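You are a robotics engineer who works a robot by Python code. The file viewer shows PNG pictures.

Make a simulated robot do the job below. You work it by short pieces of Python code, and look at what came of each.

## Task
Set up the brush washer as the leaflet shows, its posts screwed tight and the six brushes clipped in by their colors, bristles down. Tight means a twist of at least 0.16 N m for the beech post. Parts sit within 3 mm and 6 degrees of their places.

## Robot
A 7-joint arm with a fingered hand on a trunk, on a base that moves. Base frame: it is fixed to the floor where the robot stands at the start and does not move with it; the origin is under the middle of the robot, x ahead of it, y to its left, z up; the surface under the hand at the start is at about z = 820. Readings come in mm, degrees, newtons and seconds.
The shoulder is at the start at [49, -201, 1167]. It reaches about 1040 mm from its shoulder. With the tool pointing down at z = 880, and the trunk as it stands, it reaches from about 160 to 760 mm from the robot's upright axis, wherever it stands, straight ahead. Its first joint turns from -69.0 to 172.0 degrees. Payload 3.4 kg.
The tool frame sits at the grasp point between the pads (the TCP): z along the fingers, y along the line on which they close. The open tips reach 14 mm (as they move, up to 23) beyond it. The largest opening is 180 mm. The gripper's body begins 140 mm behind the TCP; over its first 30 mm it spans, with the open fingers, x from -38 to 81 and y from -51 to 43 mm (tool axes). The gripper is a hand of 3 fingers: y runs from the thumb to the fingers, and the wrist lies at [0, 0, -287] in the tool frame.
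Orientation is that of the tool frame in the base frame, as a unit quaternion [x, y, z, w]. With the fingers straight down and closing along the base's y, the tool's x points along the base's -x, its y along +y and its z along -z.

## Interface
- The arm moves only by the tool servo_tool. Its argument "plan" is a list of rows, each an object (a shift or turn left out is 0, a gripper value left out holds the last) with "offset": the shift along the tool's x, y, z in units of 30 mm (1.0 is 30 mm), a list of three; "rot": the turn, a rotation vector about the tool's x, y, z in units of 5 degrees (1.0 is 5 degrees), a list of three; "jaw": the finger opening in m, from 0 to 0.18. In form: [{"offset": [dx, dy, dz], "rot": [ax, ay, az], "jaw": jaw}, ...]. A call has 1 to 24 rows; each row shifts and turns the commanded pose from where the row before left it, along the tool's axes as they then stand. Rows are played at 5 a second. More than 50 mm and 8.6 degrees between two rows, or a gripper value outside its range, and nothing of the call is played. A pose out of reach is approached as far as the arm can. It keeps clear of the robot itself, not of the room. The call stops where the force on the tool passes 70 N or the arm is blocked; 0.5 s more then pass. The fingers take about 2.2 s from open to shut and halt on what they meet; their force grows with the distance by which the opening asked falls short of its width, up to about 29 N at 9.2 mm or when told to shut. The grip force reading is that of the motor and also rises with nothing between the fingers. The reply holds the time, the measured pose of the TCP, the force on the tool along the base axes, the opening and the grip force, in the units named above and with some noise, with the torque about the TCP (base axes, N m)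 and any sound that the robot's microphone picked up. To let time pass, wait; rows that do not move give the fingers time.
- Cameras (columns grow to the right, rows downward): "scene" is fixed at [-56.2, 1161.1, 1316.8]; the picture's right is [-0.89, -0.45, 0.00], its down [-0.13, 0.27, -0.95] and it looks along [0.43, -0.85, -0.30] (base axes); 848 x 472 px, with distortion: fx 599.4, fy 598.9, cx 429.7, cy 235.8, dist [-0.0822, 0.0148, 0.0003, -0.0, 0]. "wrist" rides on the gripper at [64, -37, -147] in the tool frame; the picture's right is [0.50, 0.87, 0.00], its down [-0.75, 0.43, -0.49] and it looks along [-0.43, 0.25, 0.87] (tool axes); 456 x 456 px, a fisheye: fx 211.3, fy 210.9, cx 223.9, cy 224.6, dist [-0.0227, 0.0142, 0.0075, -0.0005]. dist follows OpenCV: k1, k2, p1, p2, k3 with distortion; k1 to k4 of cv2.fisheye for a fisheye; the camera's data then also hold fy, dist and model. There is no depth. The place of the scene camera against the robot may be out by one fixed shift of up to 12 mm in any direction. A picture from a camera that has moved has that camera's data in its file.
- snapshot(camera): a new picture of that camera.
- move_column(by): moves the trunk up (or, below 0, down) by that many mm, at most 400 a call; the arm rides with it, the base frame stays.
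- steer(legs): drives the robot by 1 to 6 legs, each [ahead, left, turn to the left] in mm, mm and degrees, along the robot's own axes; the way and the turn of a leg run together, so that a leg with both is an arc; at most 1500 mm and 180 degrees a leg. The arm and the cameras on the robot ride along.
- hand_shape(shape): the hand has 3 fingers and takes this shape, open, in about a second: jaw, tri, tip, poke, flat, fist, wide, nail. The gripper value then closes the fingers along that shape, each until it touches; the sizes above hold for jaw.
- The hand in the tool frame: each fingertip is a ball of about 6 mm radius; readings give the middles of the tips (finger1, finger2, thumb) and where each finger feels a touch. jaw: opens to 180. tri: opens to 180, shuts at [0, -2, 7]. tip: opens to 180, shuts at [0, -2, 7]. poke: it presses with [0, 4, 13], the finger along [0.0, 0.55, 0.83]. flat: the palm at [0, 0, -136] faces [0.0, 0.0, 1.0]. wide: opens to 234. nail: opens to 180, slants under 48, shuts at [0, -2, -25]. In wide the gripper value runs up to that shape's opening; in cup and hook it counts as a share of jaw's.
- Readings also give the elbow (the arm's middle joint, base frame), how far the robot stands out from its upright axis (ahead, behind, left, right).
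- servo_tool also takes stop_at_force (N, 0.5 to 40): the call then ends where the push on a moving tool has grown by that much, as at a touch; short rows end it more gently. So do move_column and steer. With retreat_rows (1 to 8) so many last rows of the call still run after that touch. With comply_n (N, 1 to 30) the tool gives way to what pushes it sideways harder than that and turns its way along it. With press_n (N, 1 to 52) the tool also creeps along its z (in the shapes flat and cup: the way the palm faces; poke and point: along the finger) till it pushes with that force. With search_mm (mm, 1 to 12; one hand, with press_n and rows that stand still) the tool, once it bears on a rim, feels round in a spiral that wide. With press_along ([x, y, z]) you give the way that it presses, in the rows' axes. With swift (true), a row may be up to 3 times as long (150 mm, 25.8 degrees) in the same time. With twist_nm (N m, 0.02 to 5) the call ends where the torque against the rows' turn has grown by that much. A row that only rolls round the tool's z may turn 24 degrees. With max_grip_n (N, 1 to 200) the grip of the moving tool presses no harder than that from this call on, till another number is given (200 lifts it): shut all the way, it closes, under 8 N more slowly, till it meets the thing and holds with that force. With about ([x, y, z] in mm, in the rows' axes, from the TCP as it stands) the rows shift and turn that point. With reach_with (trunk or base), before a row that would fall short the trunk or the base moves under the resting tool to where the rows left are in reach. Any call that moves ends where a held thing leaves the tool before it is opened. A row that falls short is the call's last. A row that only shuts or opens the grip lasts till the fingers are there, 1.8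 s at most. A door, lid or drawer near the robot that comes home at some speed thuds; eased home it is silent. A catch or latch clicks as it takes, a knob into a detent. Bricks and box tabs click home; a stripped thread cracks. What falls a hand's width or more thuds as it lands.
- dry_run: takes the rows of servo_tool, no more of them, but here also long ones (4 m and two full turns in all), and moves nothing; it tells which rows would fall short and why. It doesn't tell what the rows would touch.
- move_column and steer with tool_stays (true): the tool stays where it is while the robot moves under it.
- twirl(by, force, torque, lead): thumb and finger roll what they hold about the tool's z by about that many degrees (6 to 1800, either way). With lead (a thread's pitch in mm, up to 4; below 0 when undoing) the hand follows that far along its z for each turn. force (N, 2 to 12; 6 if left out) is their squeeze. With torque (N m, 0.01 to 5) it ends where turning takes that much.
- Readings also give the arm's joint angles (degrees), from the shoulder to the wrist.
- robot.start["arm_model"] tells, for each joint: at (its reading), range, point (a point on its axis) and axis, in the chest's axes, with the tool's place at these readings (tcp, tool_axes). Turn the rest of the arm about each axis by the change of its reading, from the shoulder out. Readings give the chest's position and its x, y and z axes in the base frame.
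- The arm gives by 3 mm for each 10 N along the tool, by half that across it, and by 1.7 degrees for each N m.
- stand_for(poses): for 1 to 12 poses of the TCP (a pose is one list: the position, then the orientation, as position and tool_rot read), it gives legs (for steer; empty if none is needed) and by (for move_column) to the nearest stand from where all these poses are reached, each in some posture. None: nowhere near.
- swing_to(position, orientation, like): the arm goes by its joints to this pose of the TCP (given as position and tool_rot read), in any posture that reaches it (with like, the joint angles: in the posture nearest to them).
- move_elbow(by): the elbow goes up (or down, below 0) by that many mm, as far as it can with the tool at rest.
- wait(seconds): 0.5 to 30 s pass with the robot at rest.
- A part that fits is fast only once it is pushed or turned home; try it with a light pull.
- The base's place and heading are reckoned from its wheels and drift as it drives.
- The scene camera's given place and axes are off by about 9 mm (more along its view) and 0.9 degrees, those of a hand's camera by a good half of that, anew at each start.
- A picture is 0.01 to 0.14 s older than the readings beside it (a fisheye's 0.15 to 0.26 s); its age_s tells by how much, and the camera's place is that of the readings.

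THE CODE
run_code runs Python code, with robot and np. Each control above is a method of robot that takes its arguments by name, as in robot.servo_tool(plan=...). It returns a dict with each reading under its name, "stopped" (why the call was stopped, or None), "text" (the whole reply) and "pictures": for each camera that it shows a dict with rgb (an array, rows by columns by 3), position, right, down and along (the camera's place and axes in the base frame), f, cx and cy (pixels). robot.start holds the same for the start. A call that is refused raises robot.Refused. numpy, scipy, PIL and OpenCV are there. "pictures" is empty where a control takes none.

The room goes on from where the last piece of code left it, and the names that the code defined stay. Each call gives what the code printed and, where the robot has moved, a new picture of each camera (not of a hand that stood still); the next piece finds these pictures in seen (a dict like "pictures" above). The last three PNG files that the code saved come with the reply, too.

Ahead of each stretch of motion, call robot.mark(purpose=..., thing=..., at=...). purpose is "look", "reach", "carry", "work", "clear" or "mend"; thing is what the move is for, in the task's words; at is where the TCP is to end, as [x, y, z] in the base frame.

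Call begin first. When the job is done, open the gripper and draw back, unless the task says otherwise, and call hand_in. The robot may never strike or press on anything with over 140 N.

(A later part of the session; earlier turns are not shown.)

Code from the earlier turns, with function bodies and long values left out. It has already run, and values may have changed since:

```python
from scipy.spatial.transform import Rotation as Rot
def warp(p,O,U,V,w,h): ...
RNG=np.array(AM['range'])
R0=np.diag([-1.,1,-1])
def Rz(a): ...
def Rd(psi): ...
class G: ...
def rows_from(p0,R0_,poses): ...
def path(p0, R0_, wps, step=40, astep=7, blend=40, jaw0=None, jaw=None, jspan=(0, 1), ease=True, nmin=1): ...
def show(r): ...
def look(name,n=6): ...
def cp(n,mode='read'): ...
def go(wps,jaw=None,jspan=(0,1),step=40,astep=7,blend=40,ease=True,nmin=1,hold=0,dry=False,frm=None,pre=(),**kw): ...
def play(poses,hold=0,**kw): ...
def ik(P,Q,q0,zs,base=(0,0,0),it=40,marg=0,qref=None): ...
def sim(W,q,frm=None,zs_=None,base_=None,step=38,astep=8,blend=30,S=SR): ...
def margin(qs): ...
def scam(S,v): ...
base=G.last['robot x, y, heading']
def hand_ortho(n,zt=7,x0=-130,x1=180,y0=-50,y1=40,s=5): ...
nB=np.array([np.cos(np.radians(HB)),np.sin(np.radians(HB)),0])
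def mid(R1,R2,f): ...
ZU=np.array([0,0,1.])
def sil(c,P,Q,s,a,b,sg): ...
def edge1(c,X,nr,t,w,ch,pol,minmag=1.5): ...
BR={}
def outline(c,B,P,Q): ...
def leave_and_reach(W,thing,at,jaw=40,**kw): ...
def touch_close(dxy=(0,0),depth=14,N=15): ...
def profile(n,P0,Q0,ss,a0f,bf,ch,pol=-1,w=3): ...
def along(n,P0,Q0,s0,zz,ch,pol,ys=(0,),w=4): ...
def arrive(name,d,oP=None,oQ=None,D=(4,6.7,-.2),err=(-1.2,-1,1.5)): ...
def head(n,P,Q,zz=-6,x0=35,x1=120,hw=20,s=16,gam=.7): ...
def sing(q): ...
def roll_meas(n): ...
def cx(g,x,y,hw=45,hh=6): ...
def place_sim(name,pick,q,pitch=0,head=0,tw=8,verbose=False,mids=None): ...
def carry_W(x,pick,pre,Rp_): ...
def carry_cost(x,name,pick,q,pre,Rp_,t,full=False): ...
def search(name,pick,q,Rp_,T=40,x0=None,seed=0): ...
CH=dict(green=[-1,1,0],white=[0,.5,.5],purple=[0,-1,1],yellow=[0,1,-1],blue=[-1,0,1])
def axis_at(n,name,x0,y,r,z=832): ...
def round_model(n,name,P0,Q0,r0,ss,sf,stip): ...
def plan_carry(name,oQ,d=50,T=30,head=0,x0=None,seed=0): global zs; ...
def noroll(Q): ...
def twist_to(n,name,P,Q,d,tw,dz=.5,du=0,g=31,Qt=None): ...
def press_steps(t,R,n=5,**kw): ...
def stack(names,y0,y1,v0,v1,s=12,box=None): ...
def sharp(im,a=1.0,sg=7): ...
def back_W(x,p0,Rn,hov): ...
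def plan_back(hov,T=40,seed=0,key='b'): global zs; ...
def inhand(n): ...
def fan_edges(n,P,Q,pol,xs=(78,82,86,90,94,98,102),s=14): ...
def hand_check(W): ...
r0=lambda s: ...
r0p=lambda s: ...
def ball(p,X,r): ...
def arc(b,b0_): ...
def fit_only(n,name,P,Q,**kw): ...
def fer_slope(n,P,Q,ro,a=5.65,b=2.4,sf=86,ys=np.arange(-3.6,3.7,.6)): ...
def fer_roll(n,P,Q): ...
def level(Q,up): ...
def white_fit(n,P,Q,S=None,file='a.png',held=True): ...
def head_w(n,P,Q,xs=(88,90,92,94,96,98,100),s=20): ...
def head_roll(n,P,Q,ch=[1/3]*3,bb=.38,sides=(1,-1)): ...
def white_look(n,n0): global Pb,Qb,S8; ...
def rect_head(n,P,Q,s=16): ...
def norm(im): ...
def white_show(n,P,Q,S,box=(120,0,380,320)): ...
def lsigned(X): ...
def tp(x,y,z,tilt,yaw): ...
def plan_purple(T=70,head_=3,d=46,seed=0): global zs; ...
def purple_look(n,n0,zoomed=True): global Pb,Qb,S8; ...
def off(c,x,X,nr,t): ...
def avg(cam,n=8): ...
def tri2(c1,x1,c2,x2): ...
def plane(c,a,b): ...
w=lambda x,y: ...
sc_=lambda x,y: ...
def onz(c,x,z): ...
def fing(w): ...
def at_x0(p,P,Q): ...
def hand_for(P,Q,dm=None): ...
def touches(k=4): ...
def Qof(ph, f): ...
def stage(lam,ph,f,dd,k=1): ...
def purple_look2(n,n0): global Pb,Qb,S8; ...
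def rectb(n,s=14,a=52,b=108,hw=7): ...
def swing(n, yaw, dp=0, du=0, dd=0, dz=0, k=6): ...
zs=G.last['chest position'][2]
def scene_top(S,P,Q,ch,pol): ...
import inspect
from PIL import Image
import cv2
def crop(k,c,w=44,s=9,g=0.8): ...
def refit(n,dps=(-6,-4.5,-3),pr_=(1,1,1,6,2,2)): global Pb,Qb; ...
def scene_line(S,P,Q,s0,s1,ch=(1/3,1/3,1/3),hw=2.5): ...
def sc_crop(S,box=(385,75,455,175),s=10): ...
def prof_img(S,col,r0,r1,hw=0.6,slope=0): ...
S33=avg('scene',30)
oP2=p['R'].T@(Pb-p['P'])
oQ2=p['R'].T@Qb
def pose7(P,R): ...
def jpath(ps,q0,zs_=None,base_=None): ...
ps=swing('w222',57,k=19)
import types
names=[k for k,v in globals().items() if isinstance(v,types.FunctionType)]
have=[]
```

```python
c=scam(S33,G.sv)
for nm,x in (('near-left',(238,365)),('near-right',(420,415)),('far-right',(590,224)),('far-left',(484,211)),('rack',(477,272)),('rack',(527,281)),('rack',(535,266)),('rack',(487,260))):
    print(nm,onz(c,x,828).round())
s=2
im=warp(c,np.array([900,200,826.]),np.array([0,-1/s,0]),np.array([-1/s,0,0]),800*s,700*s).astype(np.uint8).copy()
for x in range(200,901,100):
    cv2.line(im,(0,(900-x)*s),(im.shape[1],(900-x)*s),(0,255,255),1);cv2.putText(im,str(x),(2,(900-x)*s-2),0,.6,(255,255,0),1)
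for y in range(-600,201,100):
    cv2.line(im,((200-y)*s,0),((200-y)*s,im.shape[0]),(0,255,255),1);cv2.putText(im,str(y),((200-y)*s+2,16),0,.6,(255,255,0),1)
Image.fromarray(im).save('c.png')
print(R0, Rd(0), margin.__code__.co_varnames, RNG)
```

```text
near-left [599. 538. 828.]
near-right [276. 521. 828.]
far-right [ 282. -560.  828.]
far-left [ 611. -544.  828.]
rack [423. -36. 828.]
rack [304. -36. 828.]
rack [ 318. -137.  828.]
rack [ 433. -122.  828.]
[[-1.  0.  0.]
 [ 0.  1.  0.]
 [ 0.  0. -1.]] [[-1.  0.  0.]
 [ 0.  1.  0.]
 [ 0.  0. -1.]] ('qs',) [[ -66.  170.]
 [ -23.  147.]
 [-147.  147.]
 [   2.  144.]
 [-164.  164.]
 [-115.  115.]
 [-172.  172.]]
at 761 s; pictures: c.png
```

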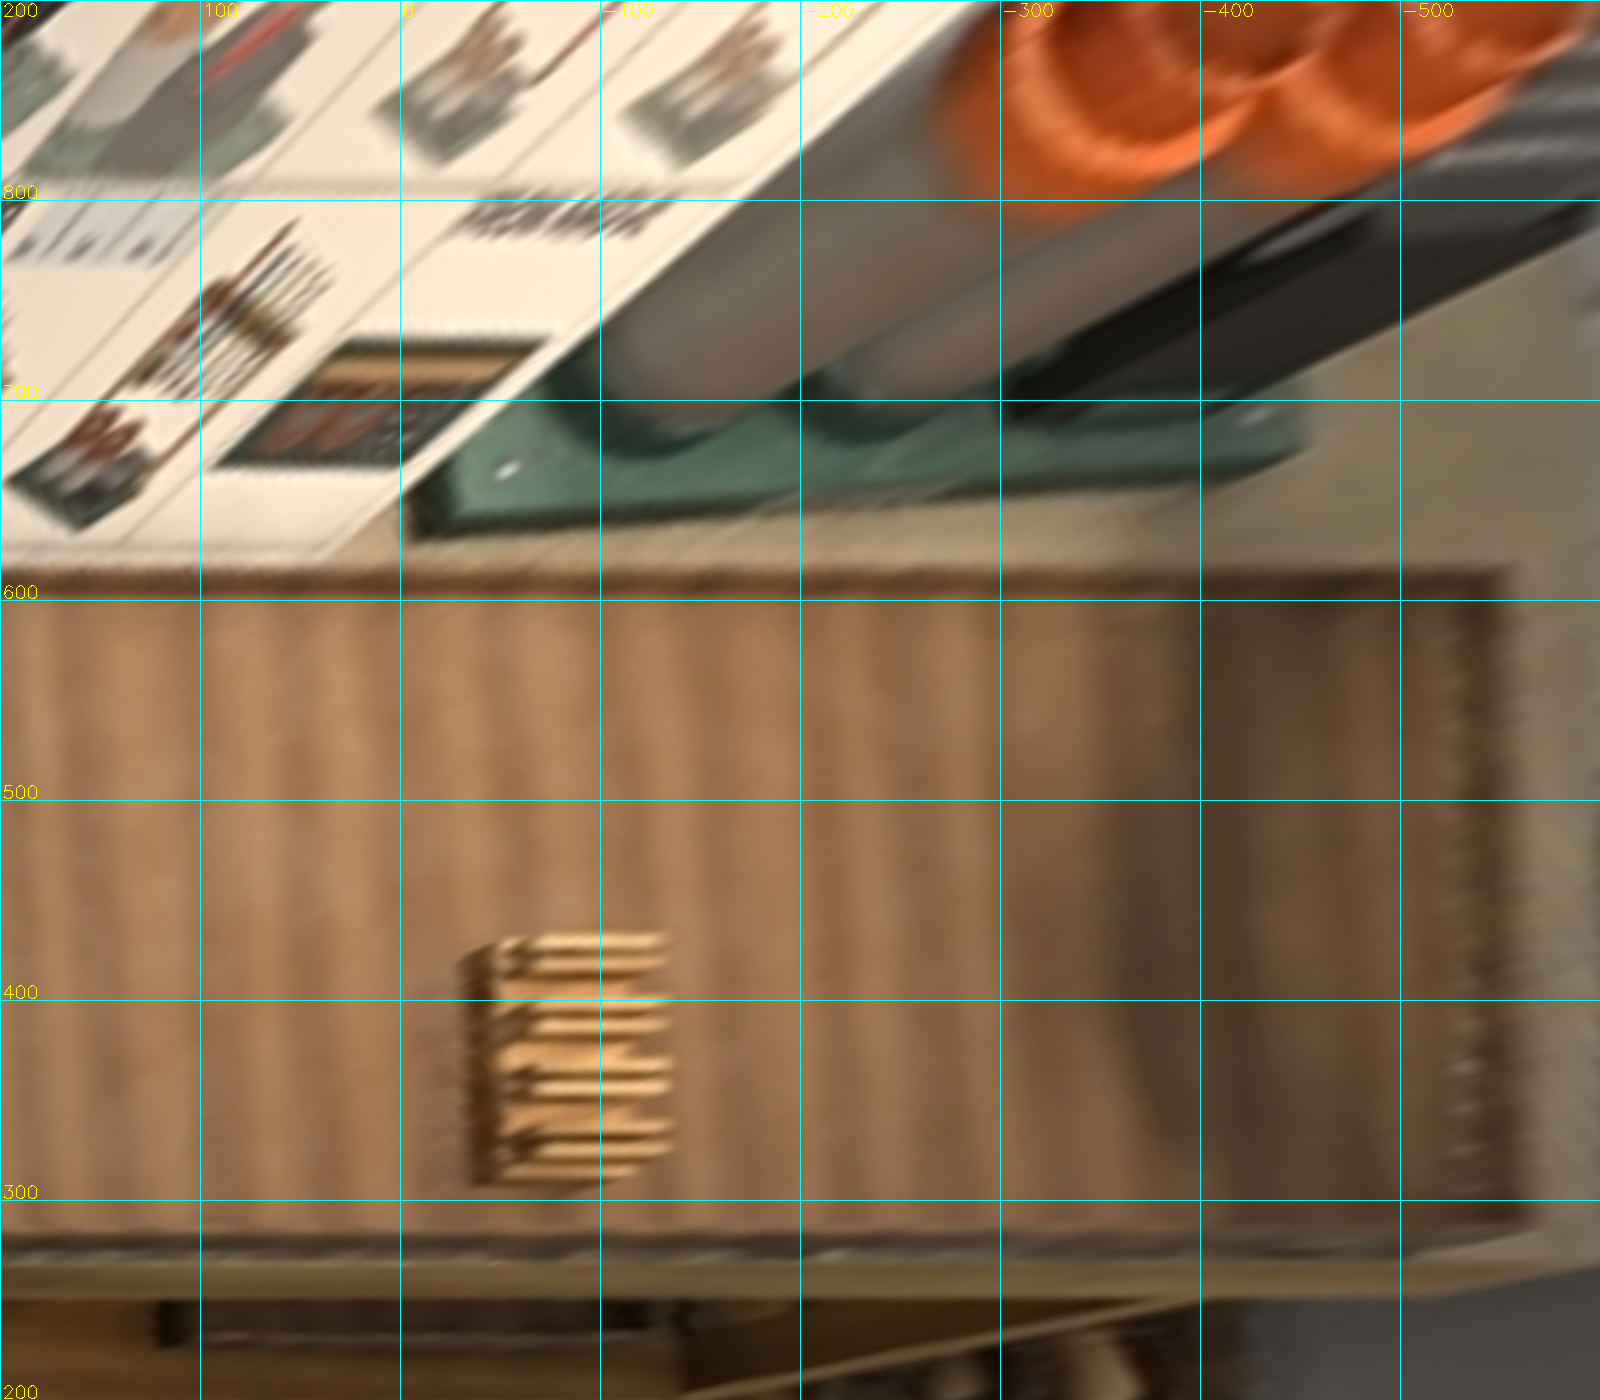

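```python
t0,R0_=G.cmd
hd=-12
def Rtilt(al):  # tool frame: fingers point 'al' degrees below level along heading hd, x down/back
    a=np.radians(al);f_=Rz(hd)@np.array([1.,0,0]);z=f_*np.cos(a)-ZU*np.sin(a);y=np.cross(ZU,f_);return np.stack([np.cross(y,z),y,z],1)
tipT=oP2+oQ2[:,0]*103.3
print('tip in tool',tipT.round(1))
PL=np.array([505,-290,0.])
def at_tip(al,ztip):
    R_=Rtilt(al);return np.array([PL[0],PL[1],ztip-(R_@tipT)[2]]),R_
WL=[(t0-nB*40,R0_),(np.array([600,-335,1075.]),mid(R0_,Rtilt(40),.8)),(at_tip(55,850)[0]+[25,-8,0],Rtilt(55)),(at_tip(70,830)[0],Rtilt(70)),(np.array([PL[0],PL[1],851.]),Rtilt(84))]
ps,qs,e=sim(WL,G.last['joint angles'],step=36,astep=7)
for a,q in zip(ps,qs[1:]): print(a[0].round(),(a[0]+a[1]@tipT).round(),q.round())
print(e,margin(qs))
go(WL,step=36,astep=7,blend=25,dry=True)
```

```text
tip in tool [138.7   7.3  42.1]
[ 732. -367. 1139.] [ 732. -370.  993.] [ 54.  74. -84.  95. -18. -44.  18.]
[ 700. -365. 1132.] [ 696. -365.  987.] [ 53.  78. -84. 100. -17. -44.  19.]
[ 672. -357. 1117.] [ 657. -353.  972.] [ 52.  82. -85. 105. -13. -43.  17.]
[ 644. -348. 1101.] [ 618. -340.  958.] [ 52.  85. -86. 110.  -9. -41.  14.]
[ 616. -340. 1084.] [ 579. -327.  944.] [ 51.  88. -87. 113.  -4. -38.  11.]
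[ 593. -331. 1063.] [ 545. -314.  927.] [ 51.  90. -88. 116.   1. -37.   6.]
[ 575. -322. 1036.] [ 516. -303.  905.] [ 50.  89. -89. 117.   7. -38.   2.]
[ 558. -313. 1009.] [ 489. -291.  883.] [ 50.  89. -89. 118.  13. -39.  -2.]
[ 541. -304.  982.] [ 461. -280.  863.] [ 49.  88. -90. 118.  19. -39.  -7.]
[ 527. -297.  957.] [ 436. -271.  847.] [ 50.  86. -90. 118.  27. -41. -13.]
[ 515. -293.  936.] [ 413. -264.  837.] [ 51.  84. -90. 117.  38. -45. -21.]
[ 507. -291.  913.] [ 395. -259.  827.] [ 53.  81. -90. 114.  48. -48. -28.]
[ 505. -290.  885.] [ 384. -257.  812.] [ 54.  77. -90. 108.  57. -52. -35.]
[ 505. -290.  862.] [ 378. -256.  800.] [ 55.  73. -90. 102.  64. -54. -40.]
[ 505. -290.  851.] [ 376. -255.  795.] [ 55.  71. -90.  99.  67. -55. -42.]
0.2799062693747077 [115.  57.  57.  26.  97.  60. 130.]
15 every row is in reach
at 761 s; pictures: scene, wrist
```

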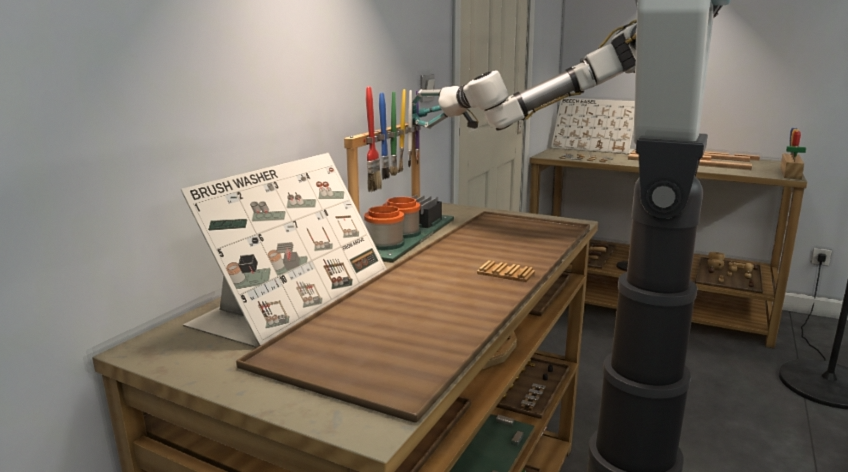

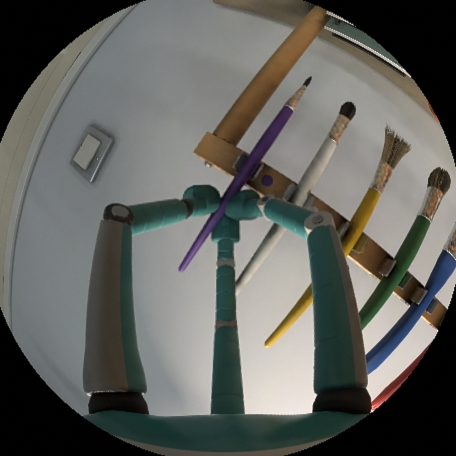

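```python
WL=[(t0-nB*40,R0_),(np.array([600,-335,1075.]),mid(R0_,Rtilt(40),.8)),(at_tip(60,856)[0]+[22,-8,0],Rtilt(60)),(at_tip(80,836)[0],Rtilt(80)),(np.array([PL[0],PL[1],854.]),Rtilt(98))]
ps,qs,e=sim(WL,G.last['joint angles'],step=34,astep=7)
for a,q in list(zip(ps,qs[1:]))[-9:]: print(a[0].round(),(a[0]+a[1]@tipT).round(),q.round())
print(e,margin(qs))
assert e<1 and min((a[0]+a[1]@tipT)[2] for a in ps)>824
ps=[(t0-nB*3,R0_,None),(t0-nB*10,R0_,None)]+path(t0-nB*10,R0_,WL,step=34,astep=7,blend=25)
robot.mark(purpose='mend',thing='purple brush',at=[float(x) for x in WL[-1][0]])
r=play(ps,hold=1)
print(r.get('heard'))
look('w223',8);Image.fromarray(hand_ortho('w223',zt=10,x0=-90,x1=170)).save('c.png')
```

```text
[ 556. -313. 1007.] [ 480. -289.  886.] [ 51.  89. -88. 118.  21. -40.  -9.]
[ 539. -304.  980.] [ 450. -278.  867.] [ 51.  87. -89. 119.  29. -42. -15.]
[ 525. -298.  955.] [ 425. -269.  854.] [ 52.  85. -88. 117.  39. -45. -22.]
[ 517. -294.  933.] [ 406. -263.  845.] [ 54.  82. -88. 114.  50. -50. -29.]
[ 509. -292.  912.] [ 389. -258.  839.] [ 56.  79. -88. 110.  59. -54. -36.]
[ 505. -290.  893.] [ 377. -255.  835.] [ 57.  74. -88. 104.  68. -59. -42.]
[ 505. -290.  874.] [ 371. -254.  833.] [ 59.  69. -88.  96.  76. -65. -48.]
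[ 505. -290.  860.] [ 367. -253.  832.] [ 59.  65. -88.  89.  81. -69. -53.]
[ 505. -290.  854.] [ 366. -253.  832.] [ 60.  62. -88.  85.  83. -71. -55.]
0.26123944724052645 [110.  57.  58.  25.  81.  44. 117.]
t 764.7 p [ 506.2 -290.1  854. ] z [-0.135  0.032 -0.99 ] y [0.212 0.977 0.003] F [-0.4, 0.1, -0.4] T [0.01, 0.0, 0.03] open 9.9 gf 21.1 stop None
   q [60.6, 63.2, -88.7, 86.5, 82.4, -70.7, -53.8] tips [[3.1, 3.0, 6.1], [-4.6, 2.4, 5.9], [-0.5, -11.9, 6.0]] {'touch': [None, None, [0.1, -8.5, 5.2]]}
   err [ 1.2 -0.1  0. ] [ 0.18 -0.06 -0.21]
None
w223 [ 505.  -289.9  854.3]
at 765 s; pictures: scene, wrist, c.png
```

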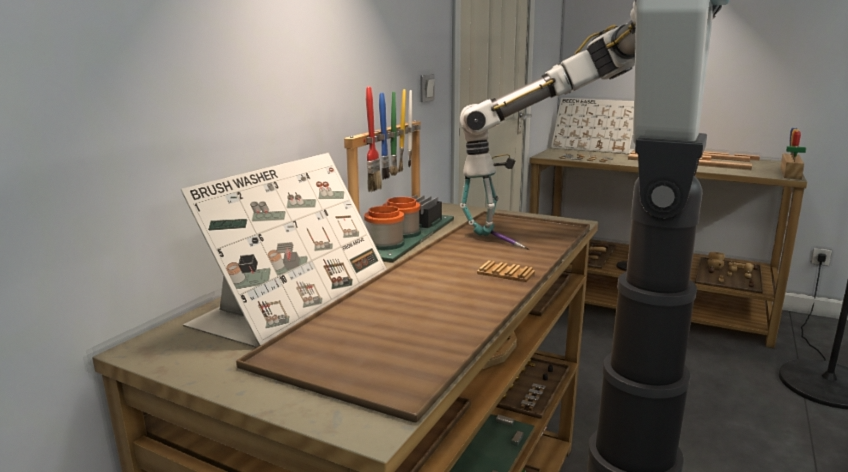

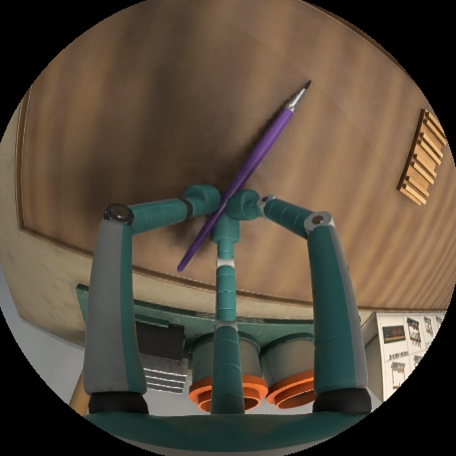

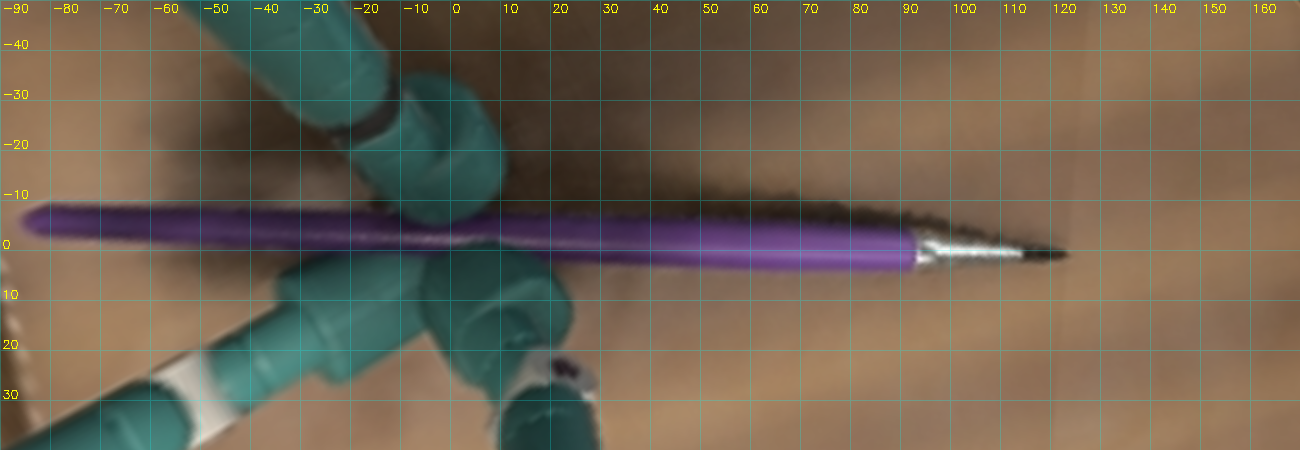

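```python
t0,R0_=G.cmd
robot.mark(purpose='mend',thing='purple brush',at=[505.,-290.,841.])
r=play([(t0-ZU*z,R0_,None) for z in (4,7.5,10,12,13.5,15,16.5)],stop_at_force=2.5)
if r['stopped']:
    G.cmd=(G.cmd[0],R0_)
    t1=G.cmd[0]+ZU*1.0
    r=play([(t1,R0_,None),(t1,R0_,.014),(t1,R0_,.020)],hold=3)
    print(r.get('heard'))
look('w224',8);Image.fromarray(hand_ortho('w224',zt=10,x0=-90,x1=170)).save('c.png')
```

```text
t 766.4 p [ 505.7 -288.8  838.8] z [-0.133  0.03  -0.991] y [0.209 0.978 0.002] F [0.6, -0.9, 2.5] T [0.0, 0.01, 0.01] open 10.0 gf 21.2 stop None
   q [59.3, 61.9, -88.9, 84.6, 81.9, -69.2, -54.3] tips [[0.8, 3.0, 5.7], [-4.6, 2.4, 5.9], [-0.5, -11.9, 6.0]] {'touch': [None, None, [-0.1, -9.1, 6.1]]}
   err [0.7 1.2 1.3] [ 0.06 -0.16 -0.09]
w224 [ 506.5 -288.8  839.1]
at 766 s; pictures: scene, wrist, c.png
```

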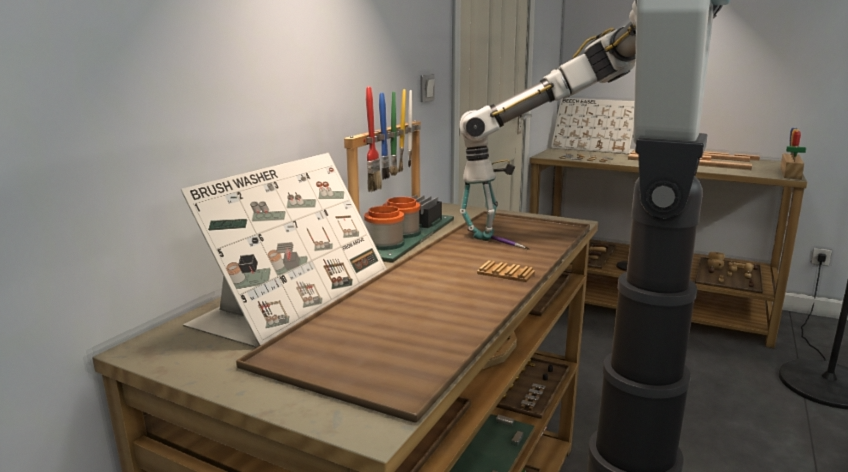

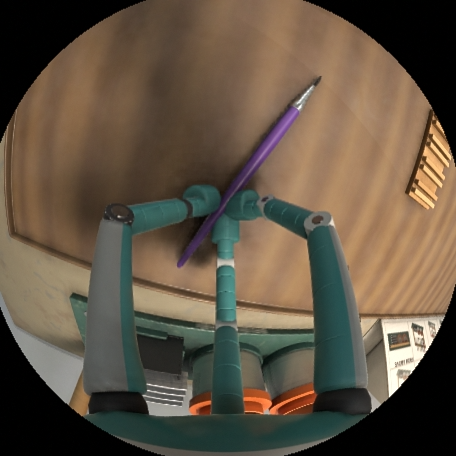

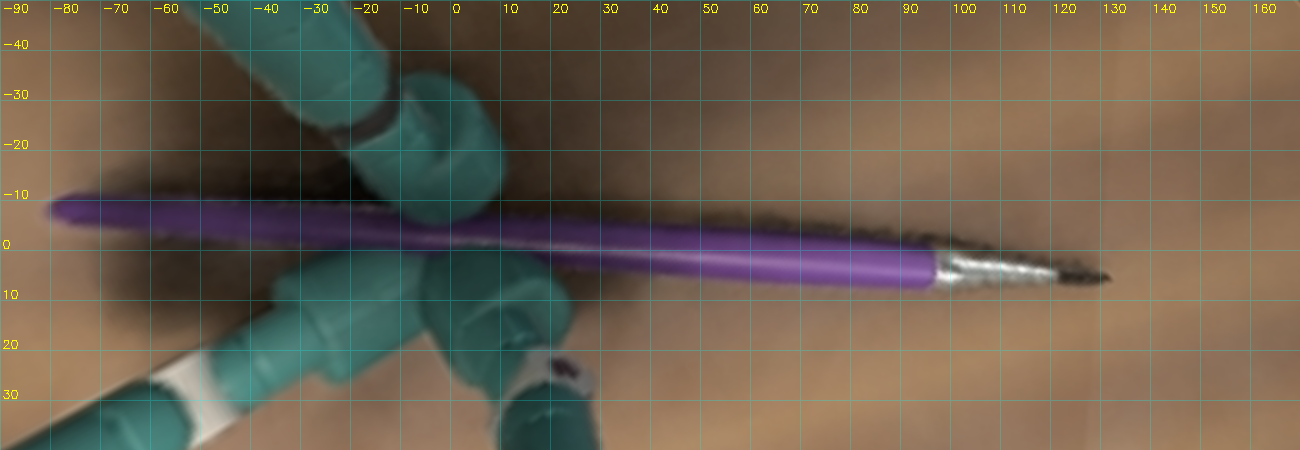

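```python
t1=G.cmd[0]+ZU*1.8;R0_=G.cmd[1]
r=play([(t1,R0_,None),(t1,R0_,.014),(t1,R0_,.022)],hold=3)
print(r.get('heard'))
look('w225',8);Image.fromarray(hand_ortho('w225',zt=10,x0=-90,x1=170)).save('c.png')
```

```text
t 769.0 p [ 506.5 -290.4  838.8] z [-0.131  0.03  -0.991] y [0.209 0.978 0.002] F [-0.5, -0.9, 3.9] T [-0.01, -0.02, -0.01] open 18.8 gf 0.0 stop None
   q [59.3, 62.1, -88.8, 84.8, 81.9, -69.2, -54.2] tips [[7.0, 6.5, 5.6], [-10.4, 4.3, 6.4], [0.6, -13.7, 6.3]] {'mean force': [-0.01, -0.15, 1.3], 'touch': [None, [-11.7, 1.5, 12.5], None]}
   err [ 1.5 -0.4 -0.5] [ 0.05 -0.28 -0.09]
None
w225 [ 505.9 -289.2  839.7]
at 769 s; pictures: scene, wrist, c.png
```

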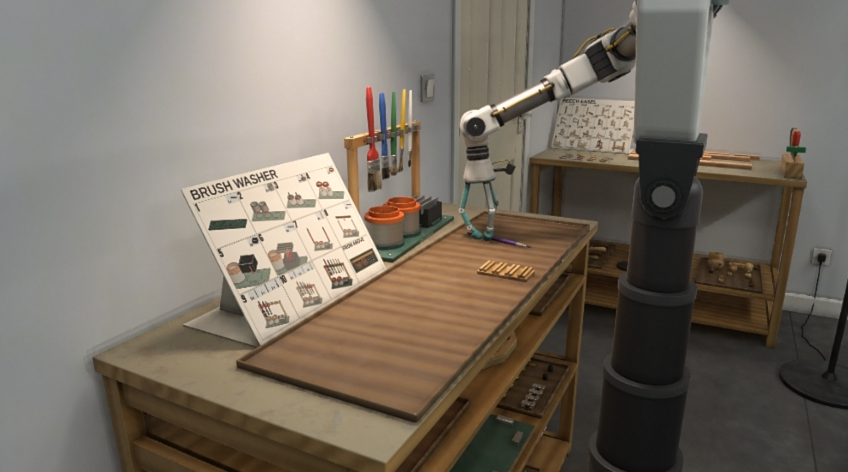

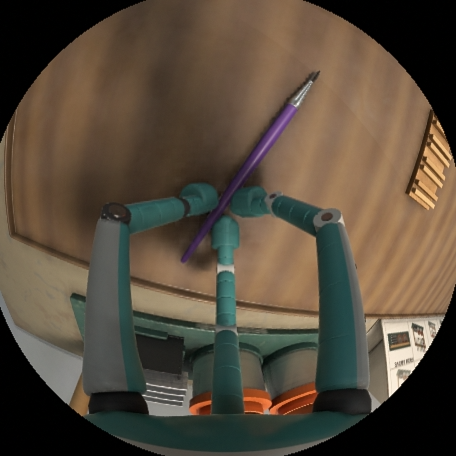

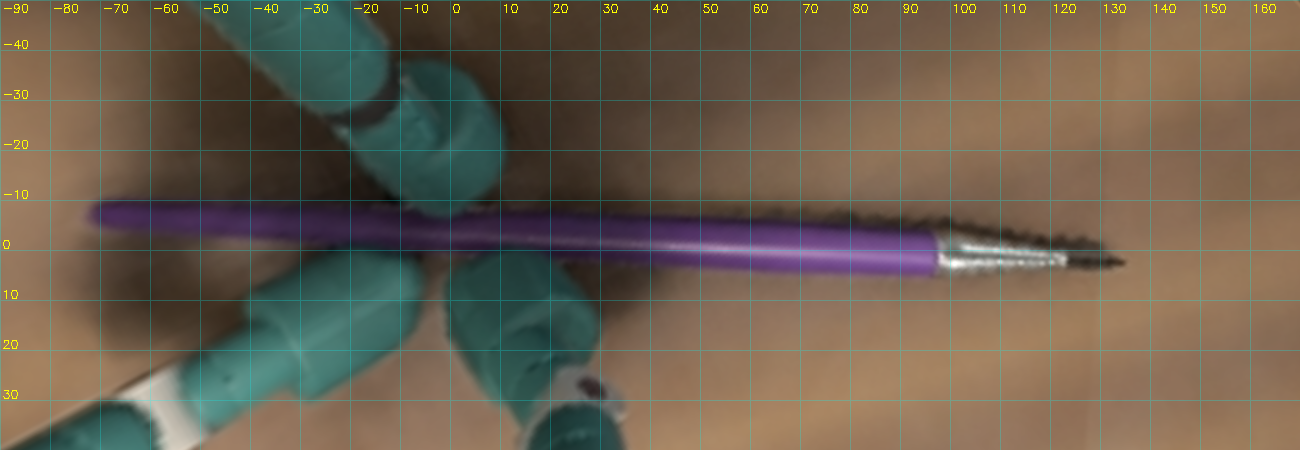

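```python
t0,R0_=G.cmd
Rv=Rtilt(90)
tU=np.array([501.,-289.,872.])
robot.mark(purpose='reach',thing='purple brush',at=[501.,-289.,810.])
ps=[(t0+ZU*2,R0_,.028),(t0+ZU*8,R0_,.036),(t0+[-2,.5,20],mid(R0_,Rv,.4),.05),(tU-ZU*3,mid(R0_,Rv,.85),.066),(tU,Rv,.08)]
r=play(ps)
r=robot.hand_shape(shape='nail');show(r);G.last=r;G.jaw=.18
look('w226',10)
p=cp('w226')
Image.fromarray(hand_ortho('w226',zt=872-830.5,x0=-90,x1=170)).save('c.png')
```

```text
t 771.1 p [ 501.8 -288.8  870. ] z [ 0.003  0.006 -1.   ] y [0.211 0.977 0.006] F [-0.4, -1.0, 0.2] T [0.0, -0.02, 0.01] open 79.3 gf 0.1 stop None
   q [58.5, 70.1, -88.1, 97.9, 74.3, -64.1, -46.7] tips [[40.2, 23.0, 7.3], [-40.3, 22.9, 6.5], [0.2, -46.4, 6.8]] {}
   err [ 0.8  0.2 -2. ] [ 0.33 -0.15 -0.17]
t 772.0 p [ 501.6 -289.3  869.7] z [ 0.002  0.004 -1.   ] y [0.211 0.978 0.004] F [0.3, 0.0, -0.1] T [0.04, -0.02, 0.0] open 180.0 gf 0.1 stop None
   q [58.4, 70.1, -88.1, 97.9, 74.3, -64.0, -46.8] tips [[83.8, 48.3, 8.4], [-83.3, 48.7, 8.1], [0.0, -96.1, 7.1]] {}
w226 [ 501.9 -289.   869. ]
at 772 s; pictures: scene, wrist, c.png
```

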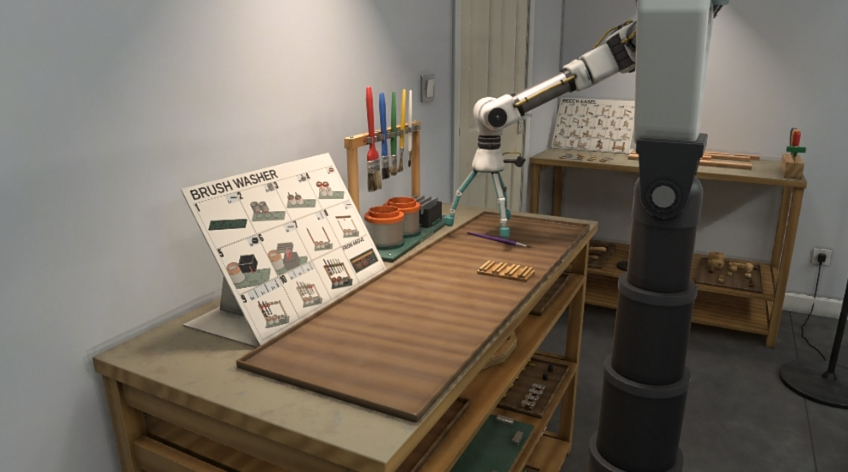

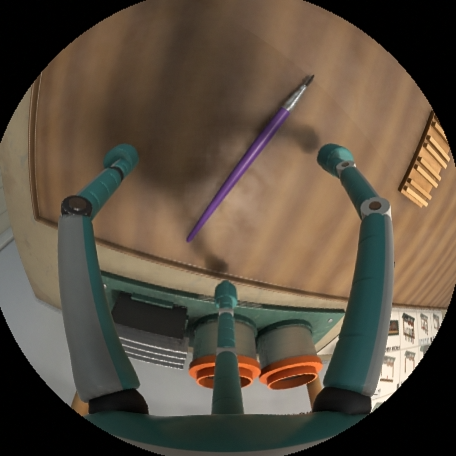

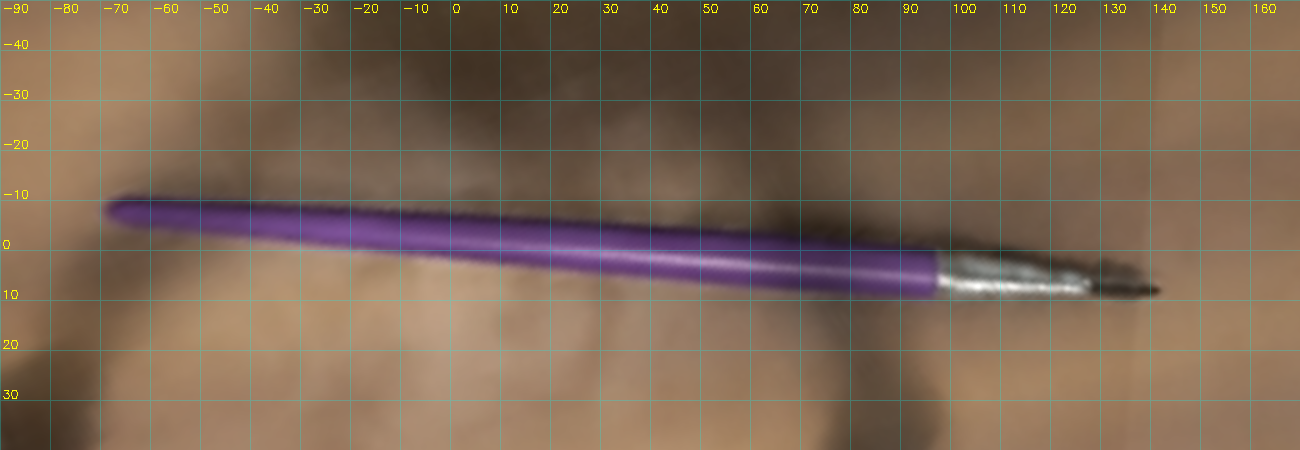

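```python
def tray_fit(n,A,B,za=829.0):
    # A: top end, B: ferrule top, as first guesses in the base frame; returns middle, frame
    p=cp(n);x=(B-A);x[2]=0;x/=np.linalg.norm(x);z=-ZU;Q=np.stack([x,np.cross(z,x),z],1);P=B-x*59.1;P[2]=za
    for it in range(3):
        rows=[]
        for s_ in (-94,-86,-78,-70,-62,-54,-46,-38,-30,-20,-10,0,10,20,30,40,50,55):
            if any(a<s_<b for a,b in tray_fit.skip): continue
            r_=np.interp(s_,BR['purple']['s'],BR['purple']['a']);e=[]
            for sg in(1,-1):
                X,nr=sil(p,P+ZU*(r_-5.1),Q,s_,r_,r_,sg);u=edge1(p,X,nr,Q[:,0],3.0,CH['purple'],-1)
                e.append(np.nan if u is None else off(p,u,X,nr,Q[:,0])*np.sign(nr@Q[:,1]))
            rows.append((s_,np.mean(e),(e[0]-e[1])/2))
        rows=np.array(rows);ok=np.isfinite(rows[:,1]);k=np.polyfit(rows[ok,0],rows[ok,1],1)
        P=P+Q[:,1]*k[1];Q=Rot.from_rotvec(Q[:,2]*k[0]).as_matrix()@Q
        f=np.nanmean(along(n,P,Q,59.1,-4.5,CH['purple'],-1,(-1.5,0,1.5)))
        if np.isfinite(f): P=P+Q[:,0]*(f-59.1)
    a=p['R'].T@(P-p['P']);d=p['R'].T@Q[:,0]
    print(n,'middle',P.round(1),'in tool',a.round(1),'angle',np.degrees(np.arctan2(d[1],d[0])).round(2),'pinch',at_x0(p,P,Q),'res',np.nanstd(rows[:,1]).round(2),ok.sum(),'top',along(n,P-ZU*3,Q,-107,0,CH['purple'],1))
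    return P,Q
tray_fit.skip=[]
p=cp('w226')
Pt,Qt_=tray_fit('w226',p['P']+p['R']@[-69,-8,41],p['P']+p['R']@[97.3,4.5,41])
def pinch_pose(n,P,Q,s,y=-4.0):
    p=cp(n);t_=P+Q[:,0]*s-Q[:,1]*y
    return t_+(G.cmd[0]-p['P'])*np.array([1,1,0])*0,Q
tP,RP=pinch_pose('w226',Pt,Qt_,-35)
print(tP,RP.round(3),G.cmd[0],p['P'])
t0,R0_=G.cmd
ps=[]
for i in range(1,11):
    f=i/10;g=f*f*(3-2*f)
    ps.append((np.r_[t0[:2]+(tP[:2]-t0[:2])*g,t0[2]-16*f*f],mid(R0_,RP,g),max(.022,.18-.158*i/8)))
ps+=[(np.r_[tP[:2],z],RP,None) for z in (846,832,820,815)]
r=play(ps,hold=1)
look('w227',10)
tray_fit.skip=[(-75,0)]
Pt,Qt_=tray_fit('w227',Pt-Qt_[:,0]*107,Pt+Qt_[:,0]*59.1)
Image.fromarray(hand_ortho('w227',zt=cp('w227')['P'][2]-829,x0=-90,x1=170)).save('c.png')
```

```text
w226 middle [ 465.2 -281.4  829. ] in tool [37.4  0.1 40.2] angle 4.15 pinch (np.float64(-37.5), array([ 0. , -2.6, 40.2])) res 0.14 18 top [-107.9]
[ 499.95161009 -287.41280433  829.        ] [[-0.96   0.281  0.   ]
 [ 0.281  0.96   0.   ]
 [ 0.     0.    -1.   ]] [ 501. -289.  872.] [ 501.69658938 -289.59705348  869.2539694 ]
t 775.3 p [ 500.7 -288.3  813.5] z [ 0.001 -0.004 -1.   ] y [ 0.279  0.96  -0.004] F [0.2, -0.7, 0.6] T [-0.01, 0.02, -0.02] open 21.7 gf 0.1 stop None
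   q [53.6, 65.8, -89.0, 92.0, 71.5, -58.8, -42.4] tips [[15.2, 8.4, -24.5], [-15.0, 7.9, -25.0], [-0.6, -17.3, -25.6]] {}
   err [ 0.7 -0.9 -1.5] [-0.24 -0.08  0.08]
w227 [ 499.7 -286.9  813.6]
w227 middle [ 465.  -282.1  829. ] in tool [ 35.3  -4.2 -15.6] angle -0.03 pinch (np.float64(-35.3), array([  0. ,  -4.2, -15.5])) res 0.13 10 top [-109.1]
at 775 s; pictures: scene, wrist, c.png
```

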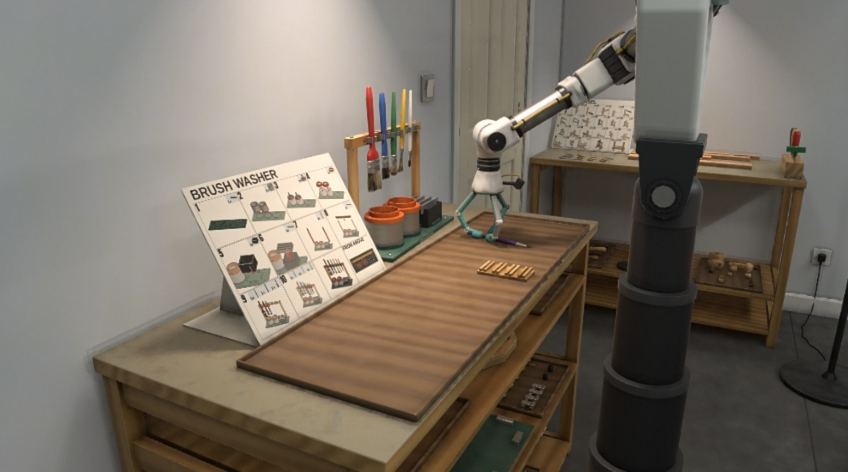

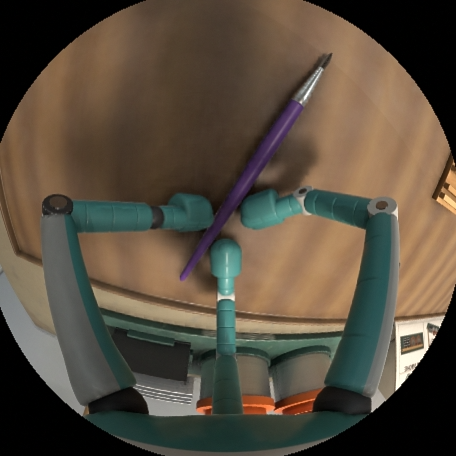

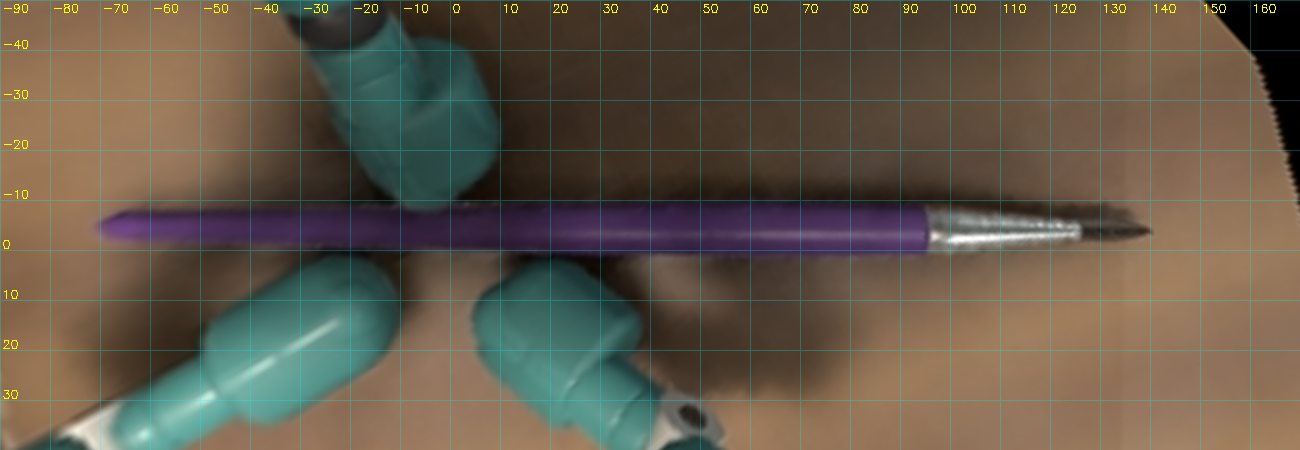

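```python
t0,R0_=G.cmd
robot.mark(purpose='reach',thing='purple brush',at=[float(t0[0]),float(t0[1]),805.])
r=play([(t0-ZU*z,R0_,None) for z in (3,5.5,7.5,9,10.5,12,13.5)],stop_at_force=2.5)
print(r['stopped'],r['force'])
if r['stopped'] or r['force'][2]>2:
    r=robot.servo_tool(plan=[{'jaw':0.0},{},{},{}],max_grip_n=5,press_n=3);show(r);G.last=r;G.jaw=0.0
    G.cmd=(np.r_[t0[:2],r['position'][2]],R0_)
look('w228',10)
Image.fromarray(hand_ortho('w228',zt=cp('w228')['P'][2]-830,x0=-90,x1=170)).save('c.png')
```

```text
t 777.0 p [ 500.4 -288.   808.2] z [ 0.003 -0.007 -1.   ] y [ 0.279  0.96  -0.005] F [0.1, 0.8, 1.2] T [-0.02, -0.02, 0.01] open 22.2 gf 0.0 stop stopped in row 6: the force on the tool changed by as much as was asked; the commanded pose now lies on the row's line, as far along as the tool got
   q [53.1, 65.3, -89.0, 91.1, 71.3, -58.3, -42.6] tips [[15.2, 8.4, -24.5], [-15.0, 7.9, -25.0], [-0.1, -17.5, -25.9]] {'touch': [None, None, [0.7, -16.9, -17.5]]}
   err [ 0.4 -0.6  0. ] [-0.37 -0.18  0.08]
stopped in row 6: the force on the tool changed by as much as was asked; the commanded pose now lies on the row's line, as far along as the tool got [0.1, 0.8, 1.2]
t 779.0 p [ 500.1 -289.8  807.5] z [ 0.003 -0.007 -1.   ] y [ 0.279  0.96  -0.005] F [-0.1, 0.0, 2.6] T [-0.04, 0.02, -0.02] open 8.5 gf 4.7 stop None
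   q [53.0, 65.2, -88.9, 90.8, 71.4, -58.1, -42.8] tips [[5.2, 4.1, -25.6], [-5.9, 4.0, -25.0], [0.7, -13.1, -25.1]] {'mean force': [-0.09, 0.34, 1.66], 'touch': [[2.6, 1.2, -23.0], [-2.7, 0.4, -22.0], [0.2, -9.7, -23.2]]}
w228 [ 500.1 -287.5  806.3]
at 779 s; pictures: scene, wrist, c.png
```

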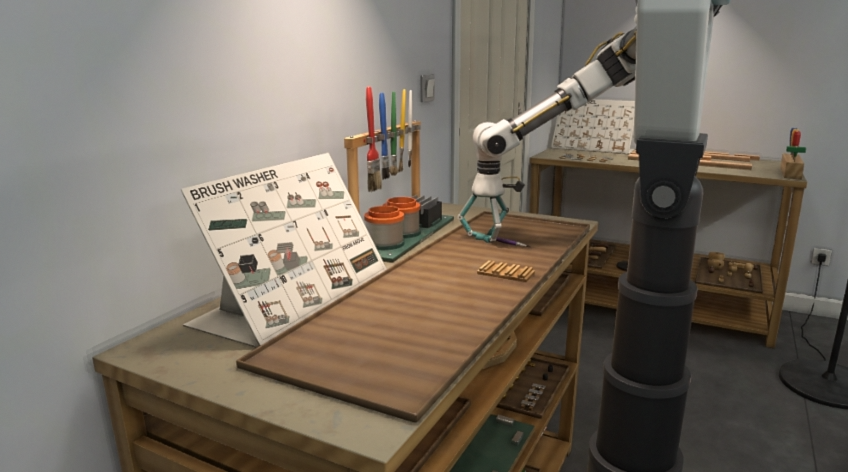

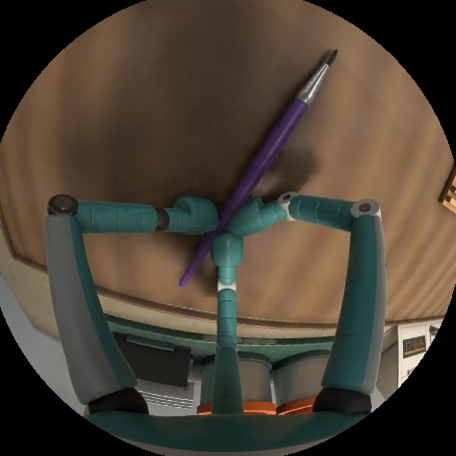

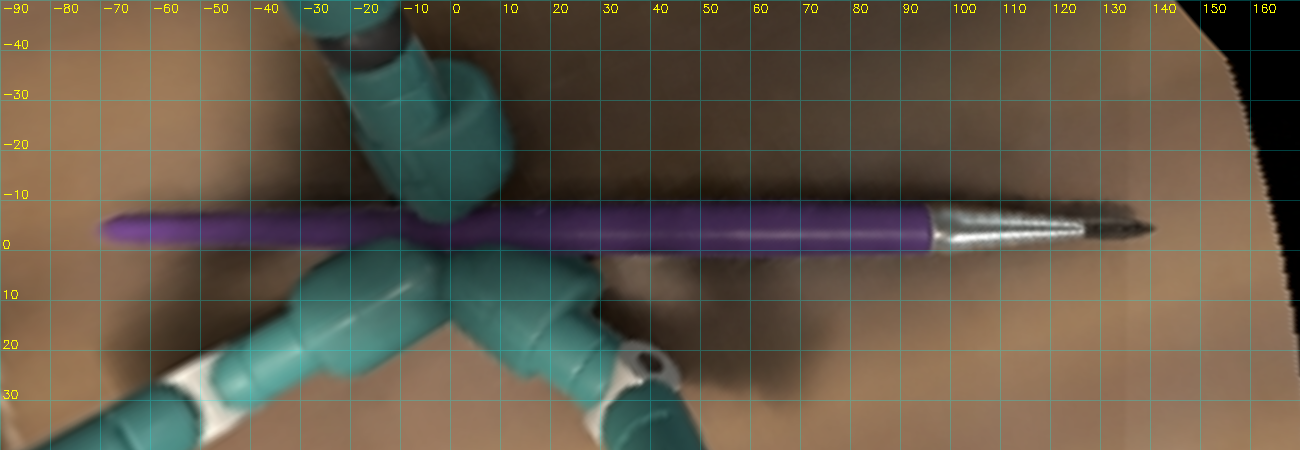

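```python
t0,R0_=G.cmd
r=robot.servo_tool(plan=[{'jaw':0.0},{},{}],max_grip_n=14);show(r);G.last=r
robot.mark(purpose='carry',thing='purple brush',at=[float(t0[0]),float(t0[1]),825.])
r=play([(t0+ZU*z,R0_,None) for z in (4,11,17)],hold=2,max_grip_n=24)
touches(2)
look('w229',10)
Image.fromarray(hand_ortho('w229',zt=-22,x0=-90,x1=170)).save('c.png')
```

```text
t 779.8 p [ 500.1 -289.9  807.5] z [ 0.003 -0.007 -1.   ] y [ 0.281  0.96  -0.005] F [-1.0, -1.2, 3.4] T [-0.01, 0.0, 0.02] open 7.6 gf 4.8 stop None
   q [53.0, 65.2, -88.9, 90.8, 71.4, -58.2, -42.8] tips [[5.2, 4.1, -25.6], [-5.1, 4.3, -25.2], [0.7, -13.1, -25.1]] {'mean force': [-0.21, 0.44, 2.61], 'touch': [[2.0, 2.1, -23.9], None, [1.1, -9.8, -23.1]]}
t 781.4 p [ 499.6 -289.2  822.3] z [ 0.001 -0.004 -1.   ] y [ 0.279  0.96  -0.004] F [-0.3, 0.1, -0.2] T [-0.03, -0.02, 0.02] open 7.5 gf 5.5 stop None
   q [53.9, 66.6, -88.2, 93.0, 71.7, -59.8, -42.5] tips [[5.0, 2.8, -25.1], [-5.8, 4.0, -25.2], [0.8, -13.0, -25.1]] {'mean force': [0.19, 0.04, -0.13], 'touch': [None, None, [0.0, -8.5, -23.4]]}
   err [-0.4 -1.8 -2.2] [-0.24 -0.08  0.08]
tips [[5.0, 2.8, -25.1], [-5.8, 4.0, -25.2], [0.8, -13.0, -25.1]] open 7.5 gf 5.3 F [-0.06  0.09 -0.1 ]
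touch - tip [None, None, [0.0, -8.9, -23.2]] mean dz None 0
w229 [ 499.6 -287.6  823.1]
at 782 s; pictures: scene, wrist, c.png
```

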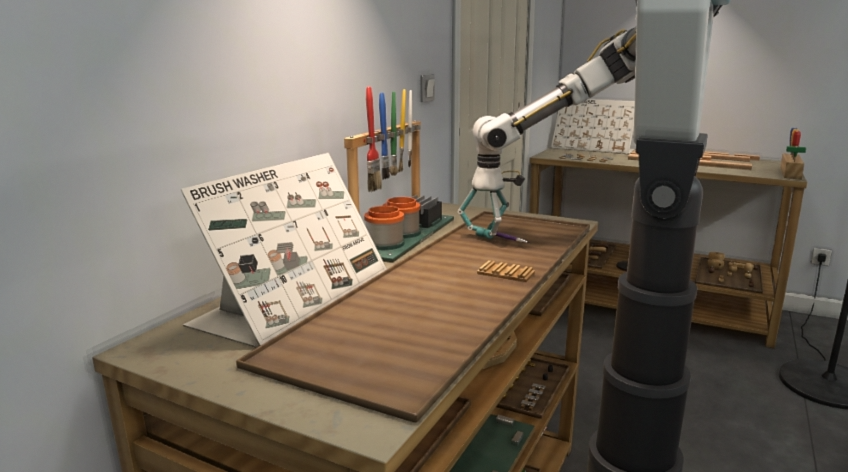

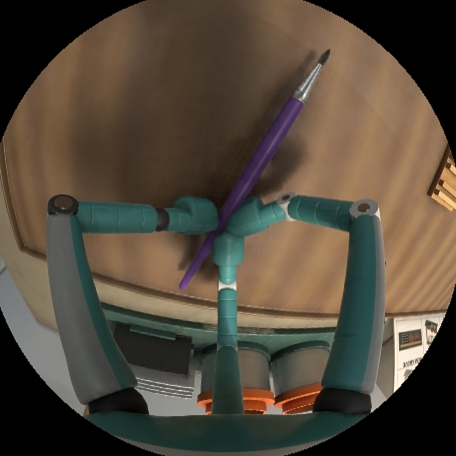

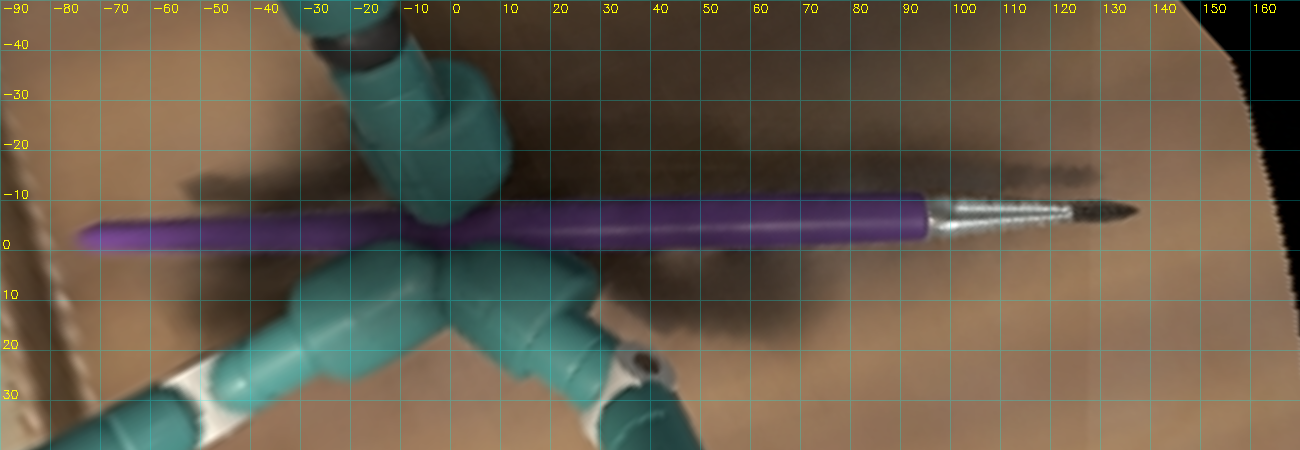

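```python
t0,R0_=G.cmd
tB=t0+R0_[:,0]*70
robot.mark(purpose='mend',thing='purple brush',at=[float(tB[0]),float(tB[1]),812.])
tD=np.r_[t0[:2],809.3]
r=play([(t0-ZU*7,R0_,None),(t0-ZU*12.5,R0_,None),(tD,R0_,None),(tD,R0_,.014),(tD,R0_,.026)],hold=2,max_grip_n=5)
look('w230',6)
tray_fit.skip=[(-75,0)]
Pt,Qt_=tray_fit('w230',Pt-Qt_[:,0]*107,Pt+Qt_[:,0]*59.1)
Image.fromarray(hand_ortho('w230',zt=cp('w230')['P'][2]-829,x0=-90,x1=170)).save('c.png')
```

```text
t 784.5 p [ 500.2 -288.9  809.1] z [-0.    -0.002 -1.   ] y [ 0.281  0.96  -0.002] F [0.4, 0.3, 0.3] T [-0.01, 0.01, 0.0] open 25.1 gf 0.1 stop None
   q [52.8, 65.3, -88.4, 91.2, 71.5, -58.6, -42.8] tips [[15.7, 10.0, -24.5], [-18.0, 9.5, -25.6], [0.0, -19.7, -24.2]] {'mean force': [0.19, 0.15, 0.04]}
   err [ 0.2 -1.5 -0.2] [-0.11  0.02 -0.03]
w230 [ 499.9 -288.1  809. ]
w230 middle [ 464.8 -281.1  829. ] in tool [ 35.9  -2.4 -20.1] angle -1.82 pinch (np.float64(-35.9), array([  0. ,  -1.3, -20. ])) res 0.11 10 top [-110.7]
at 785 s; pictures: scene, wrist, c.png
```

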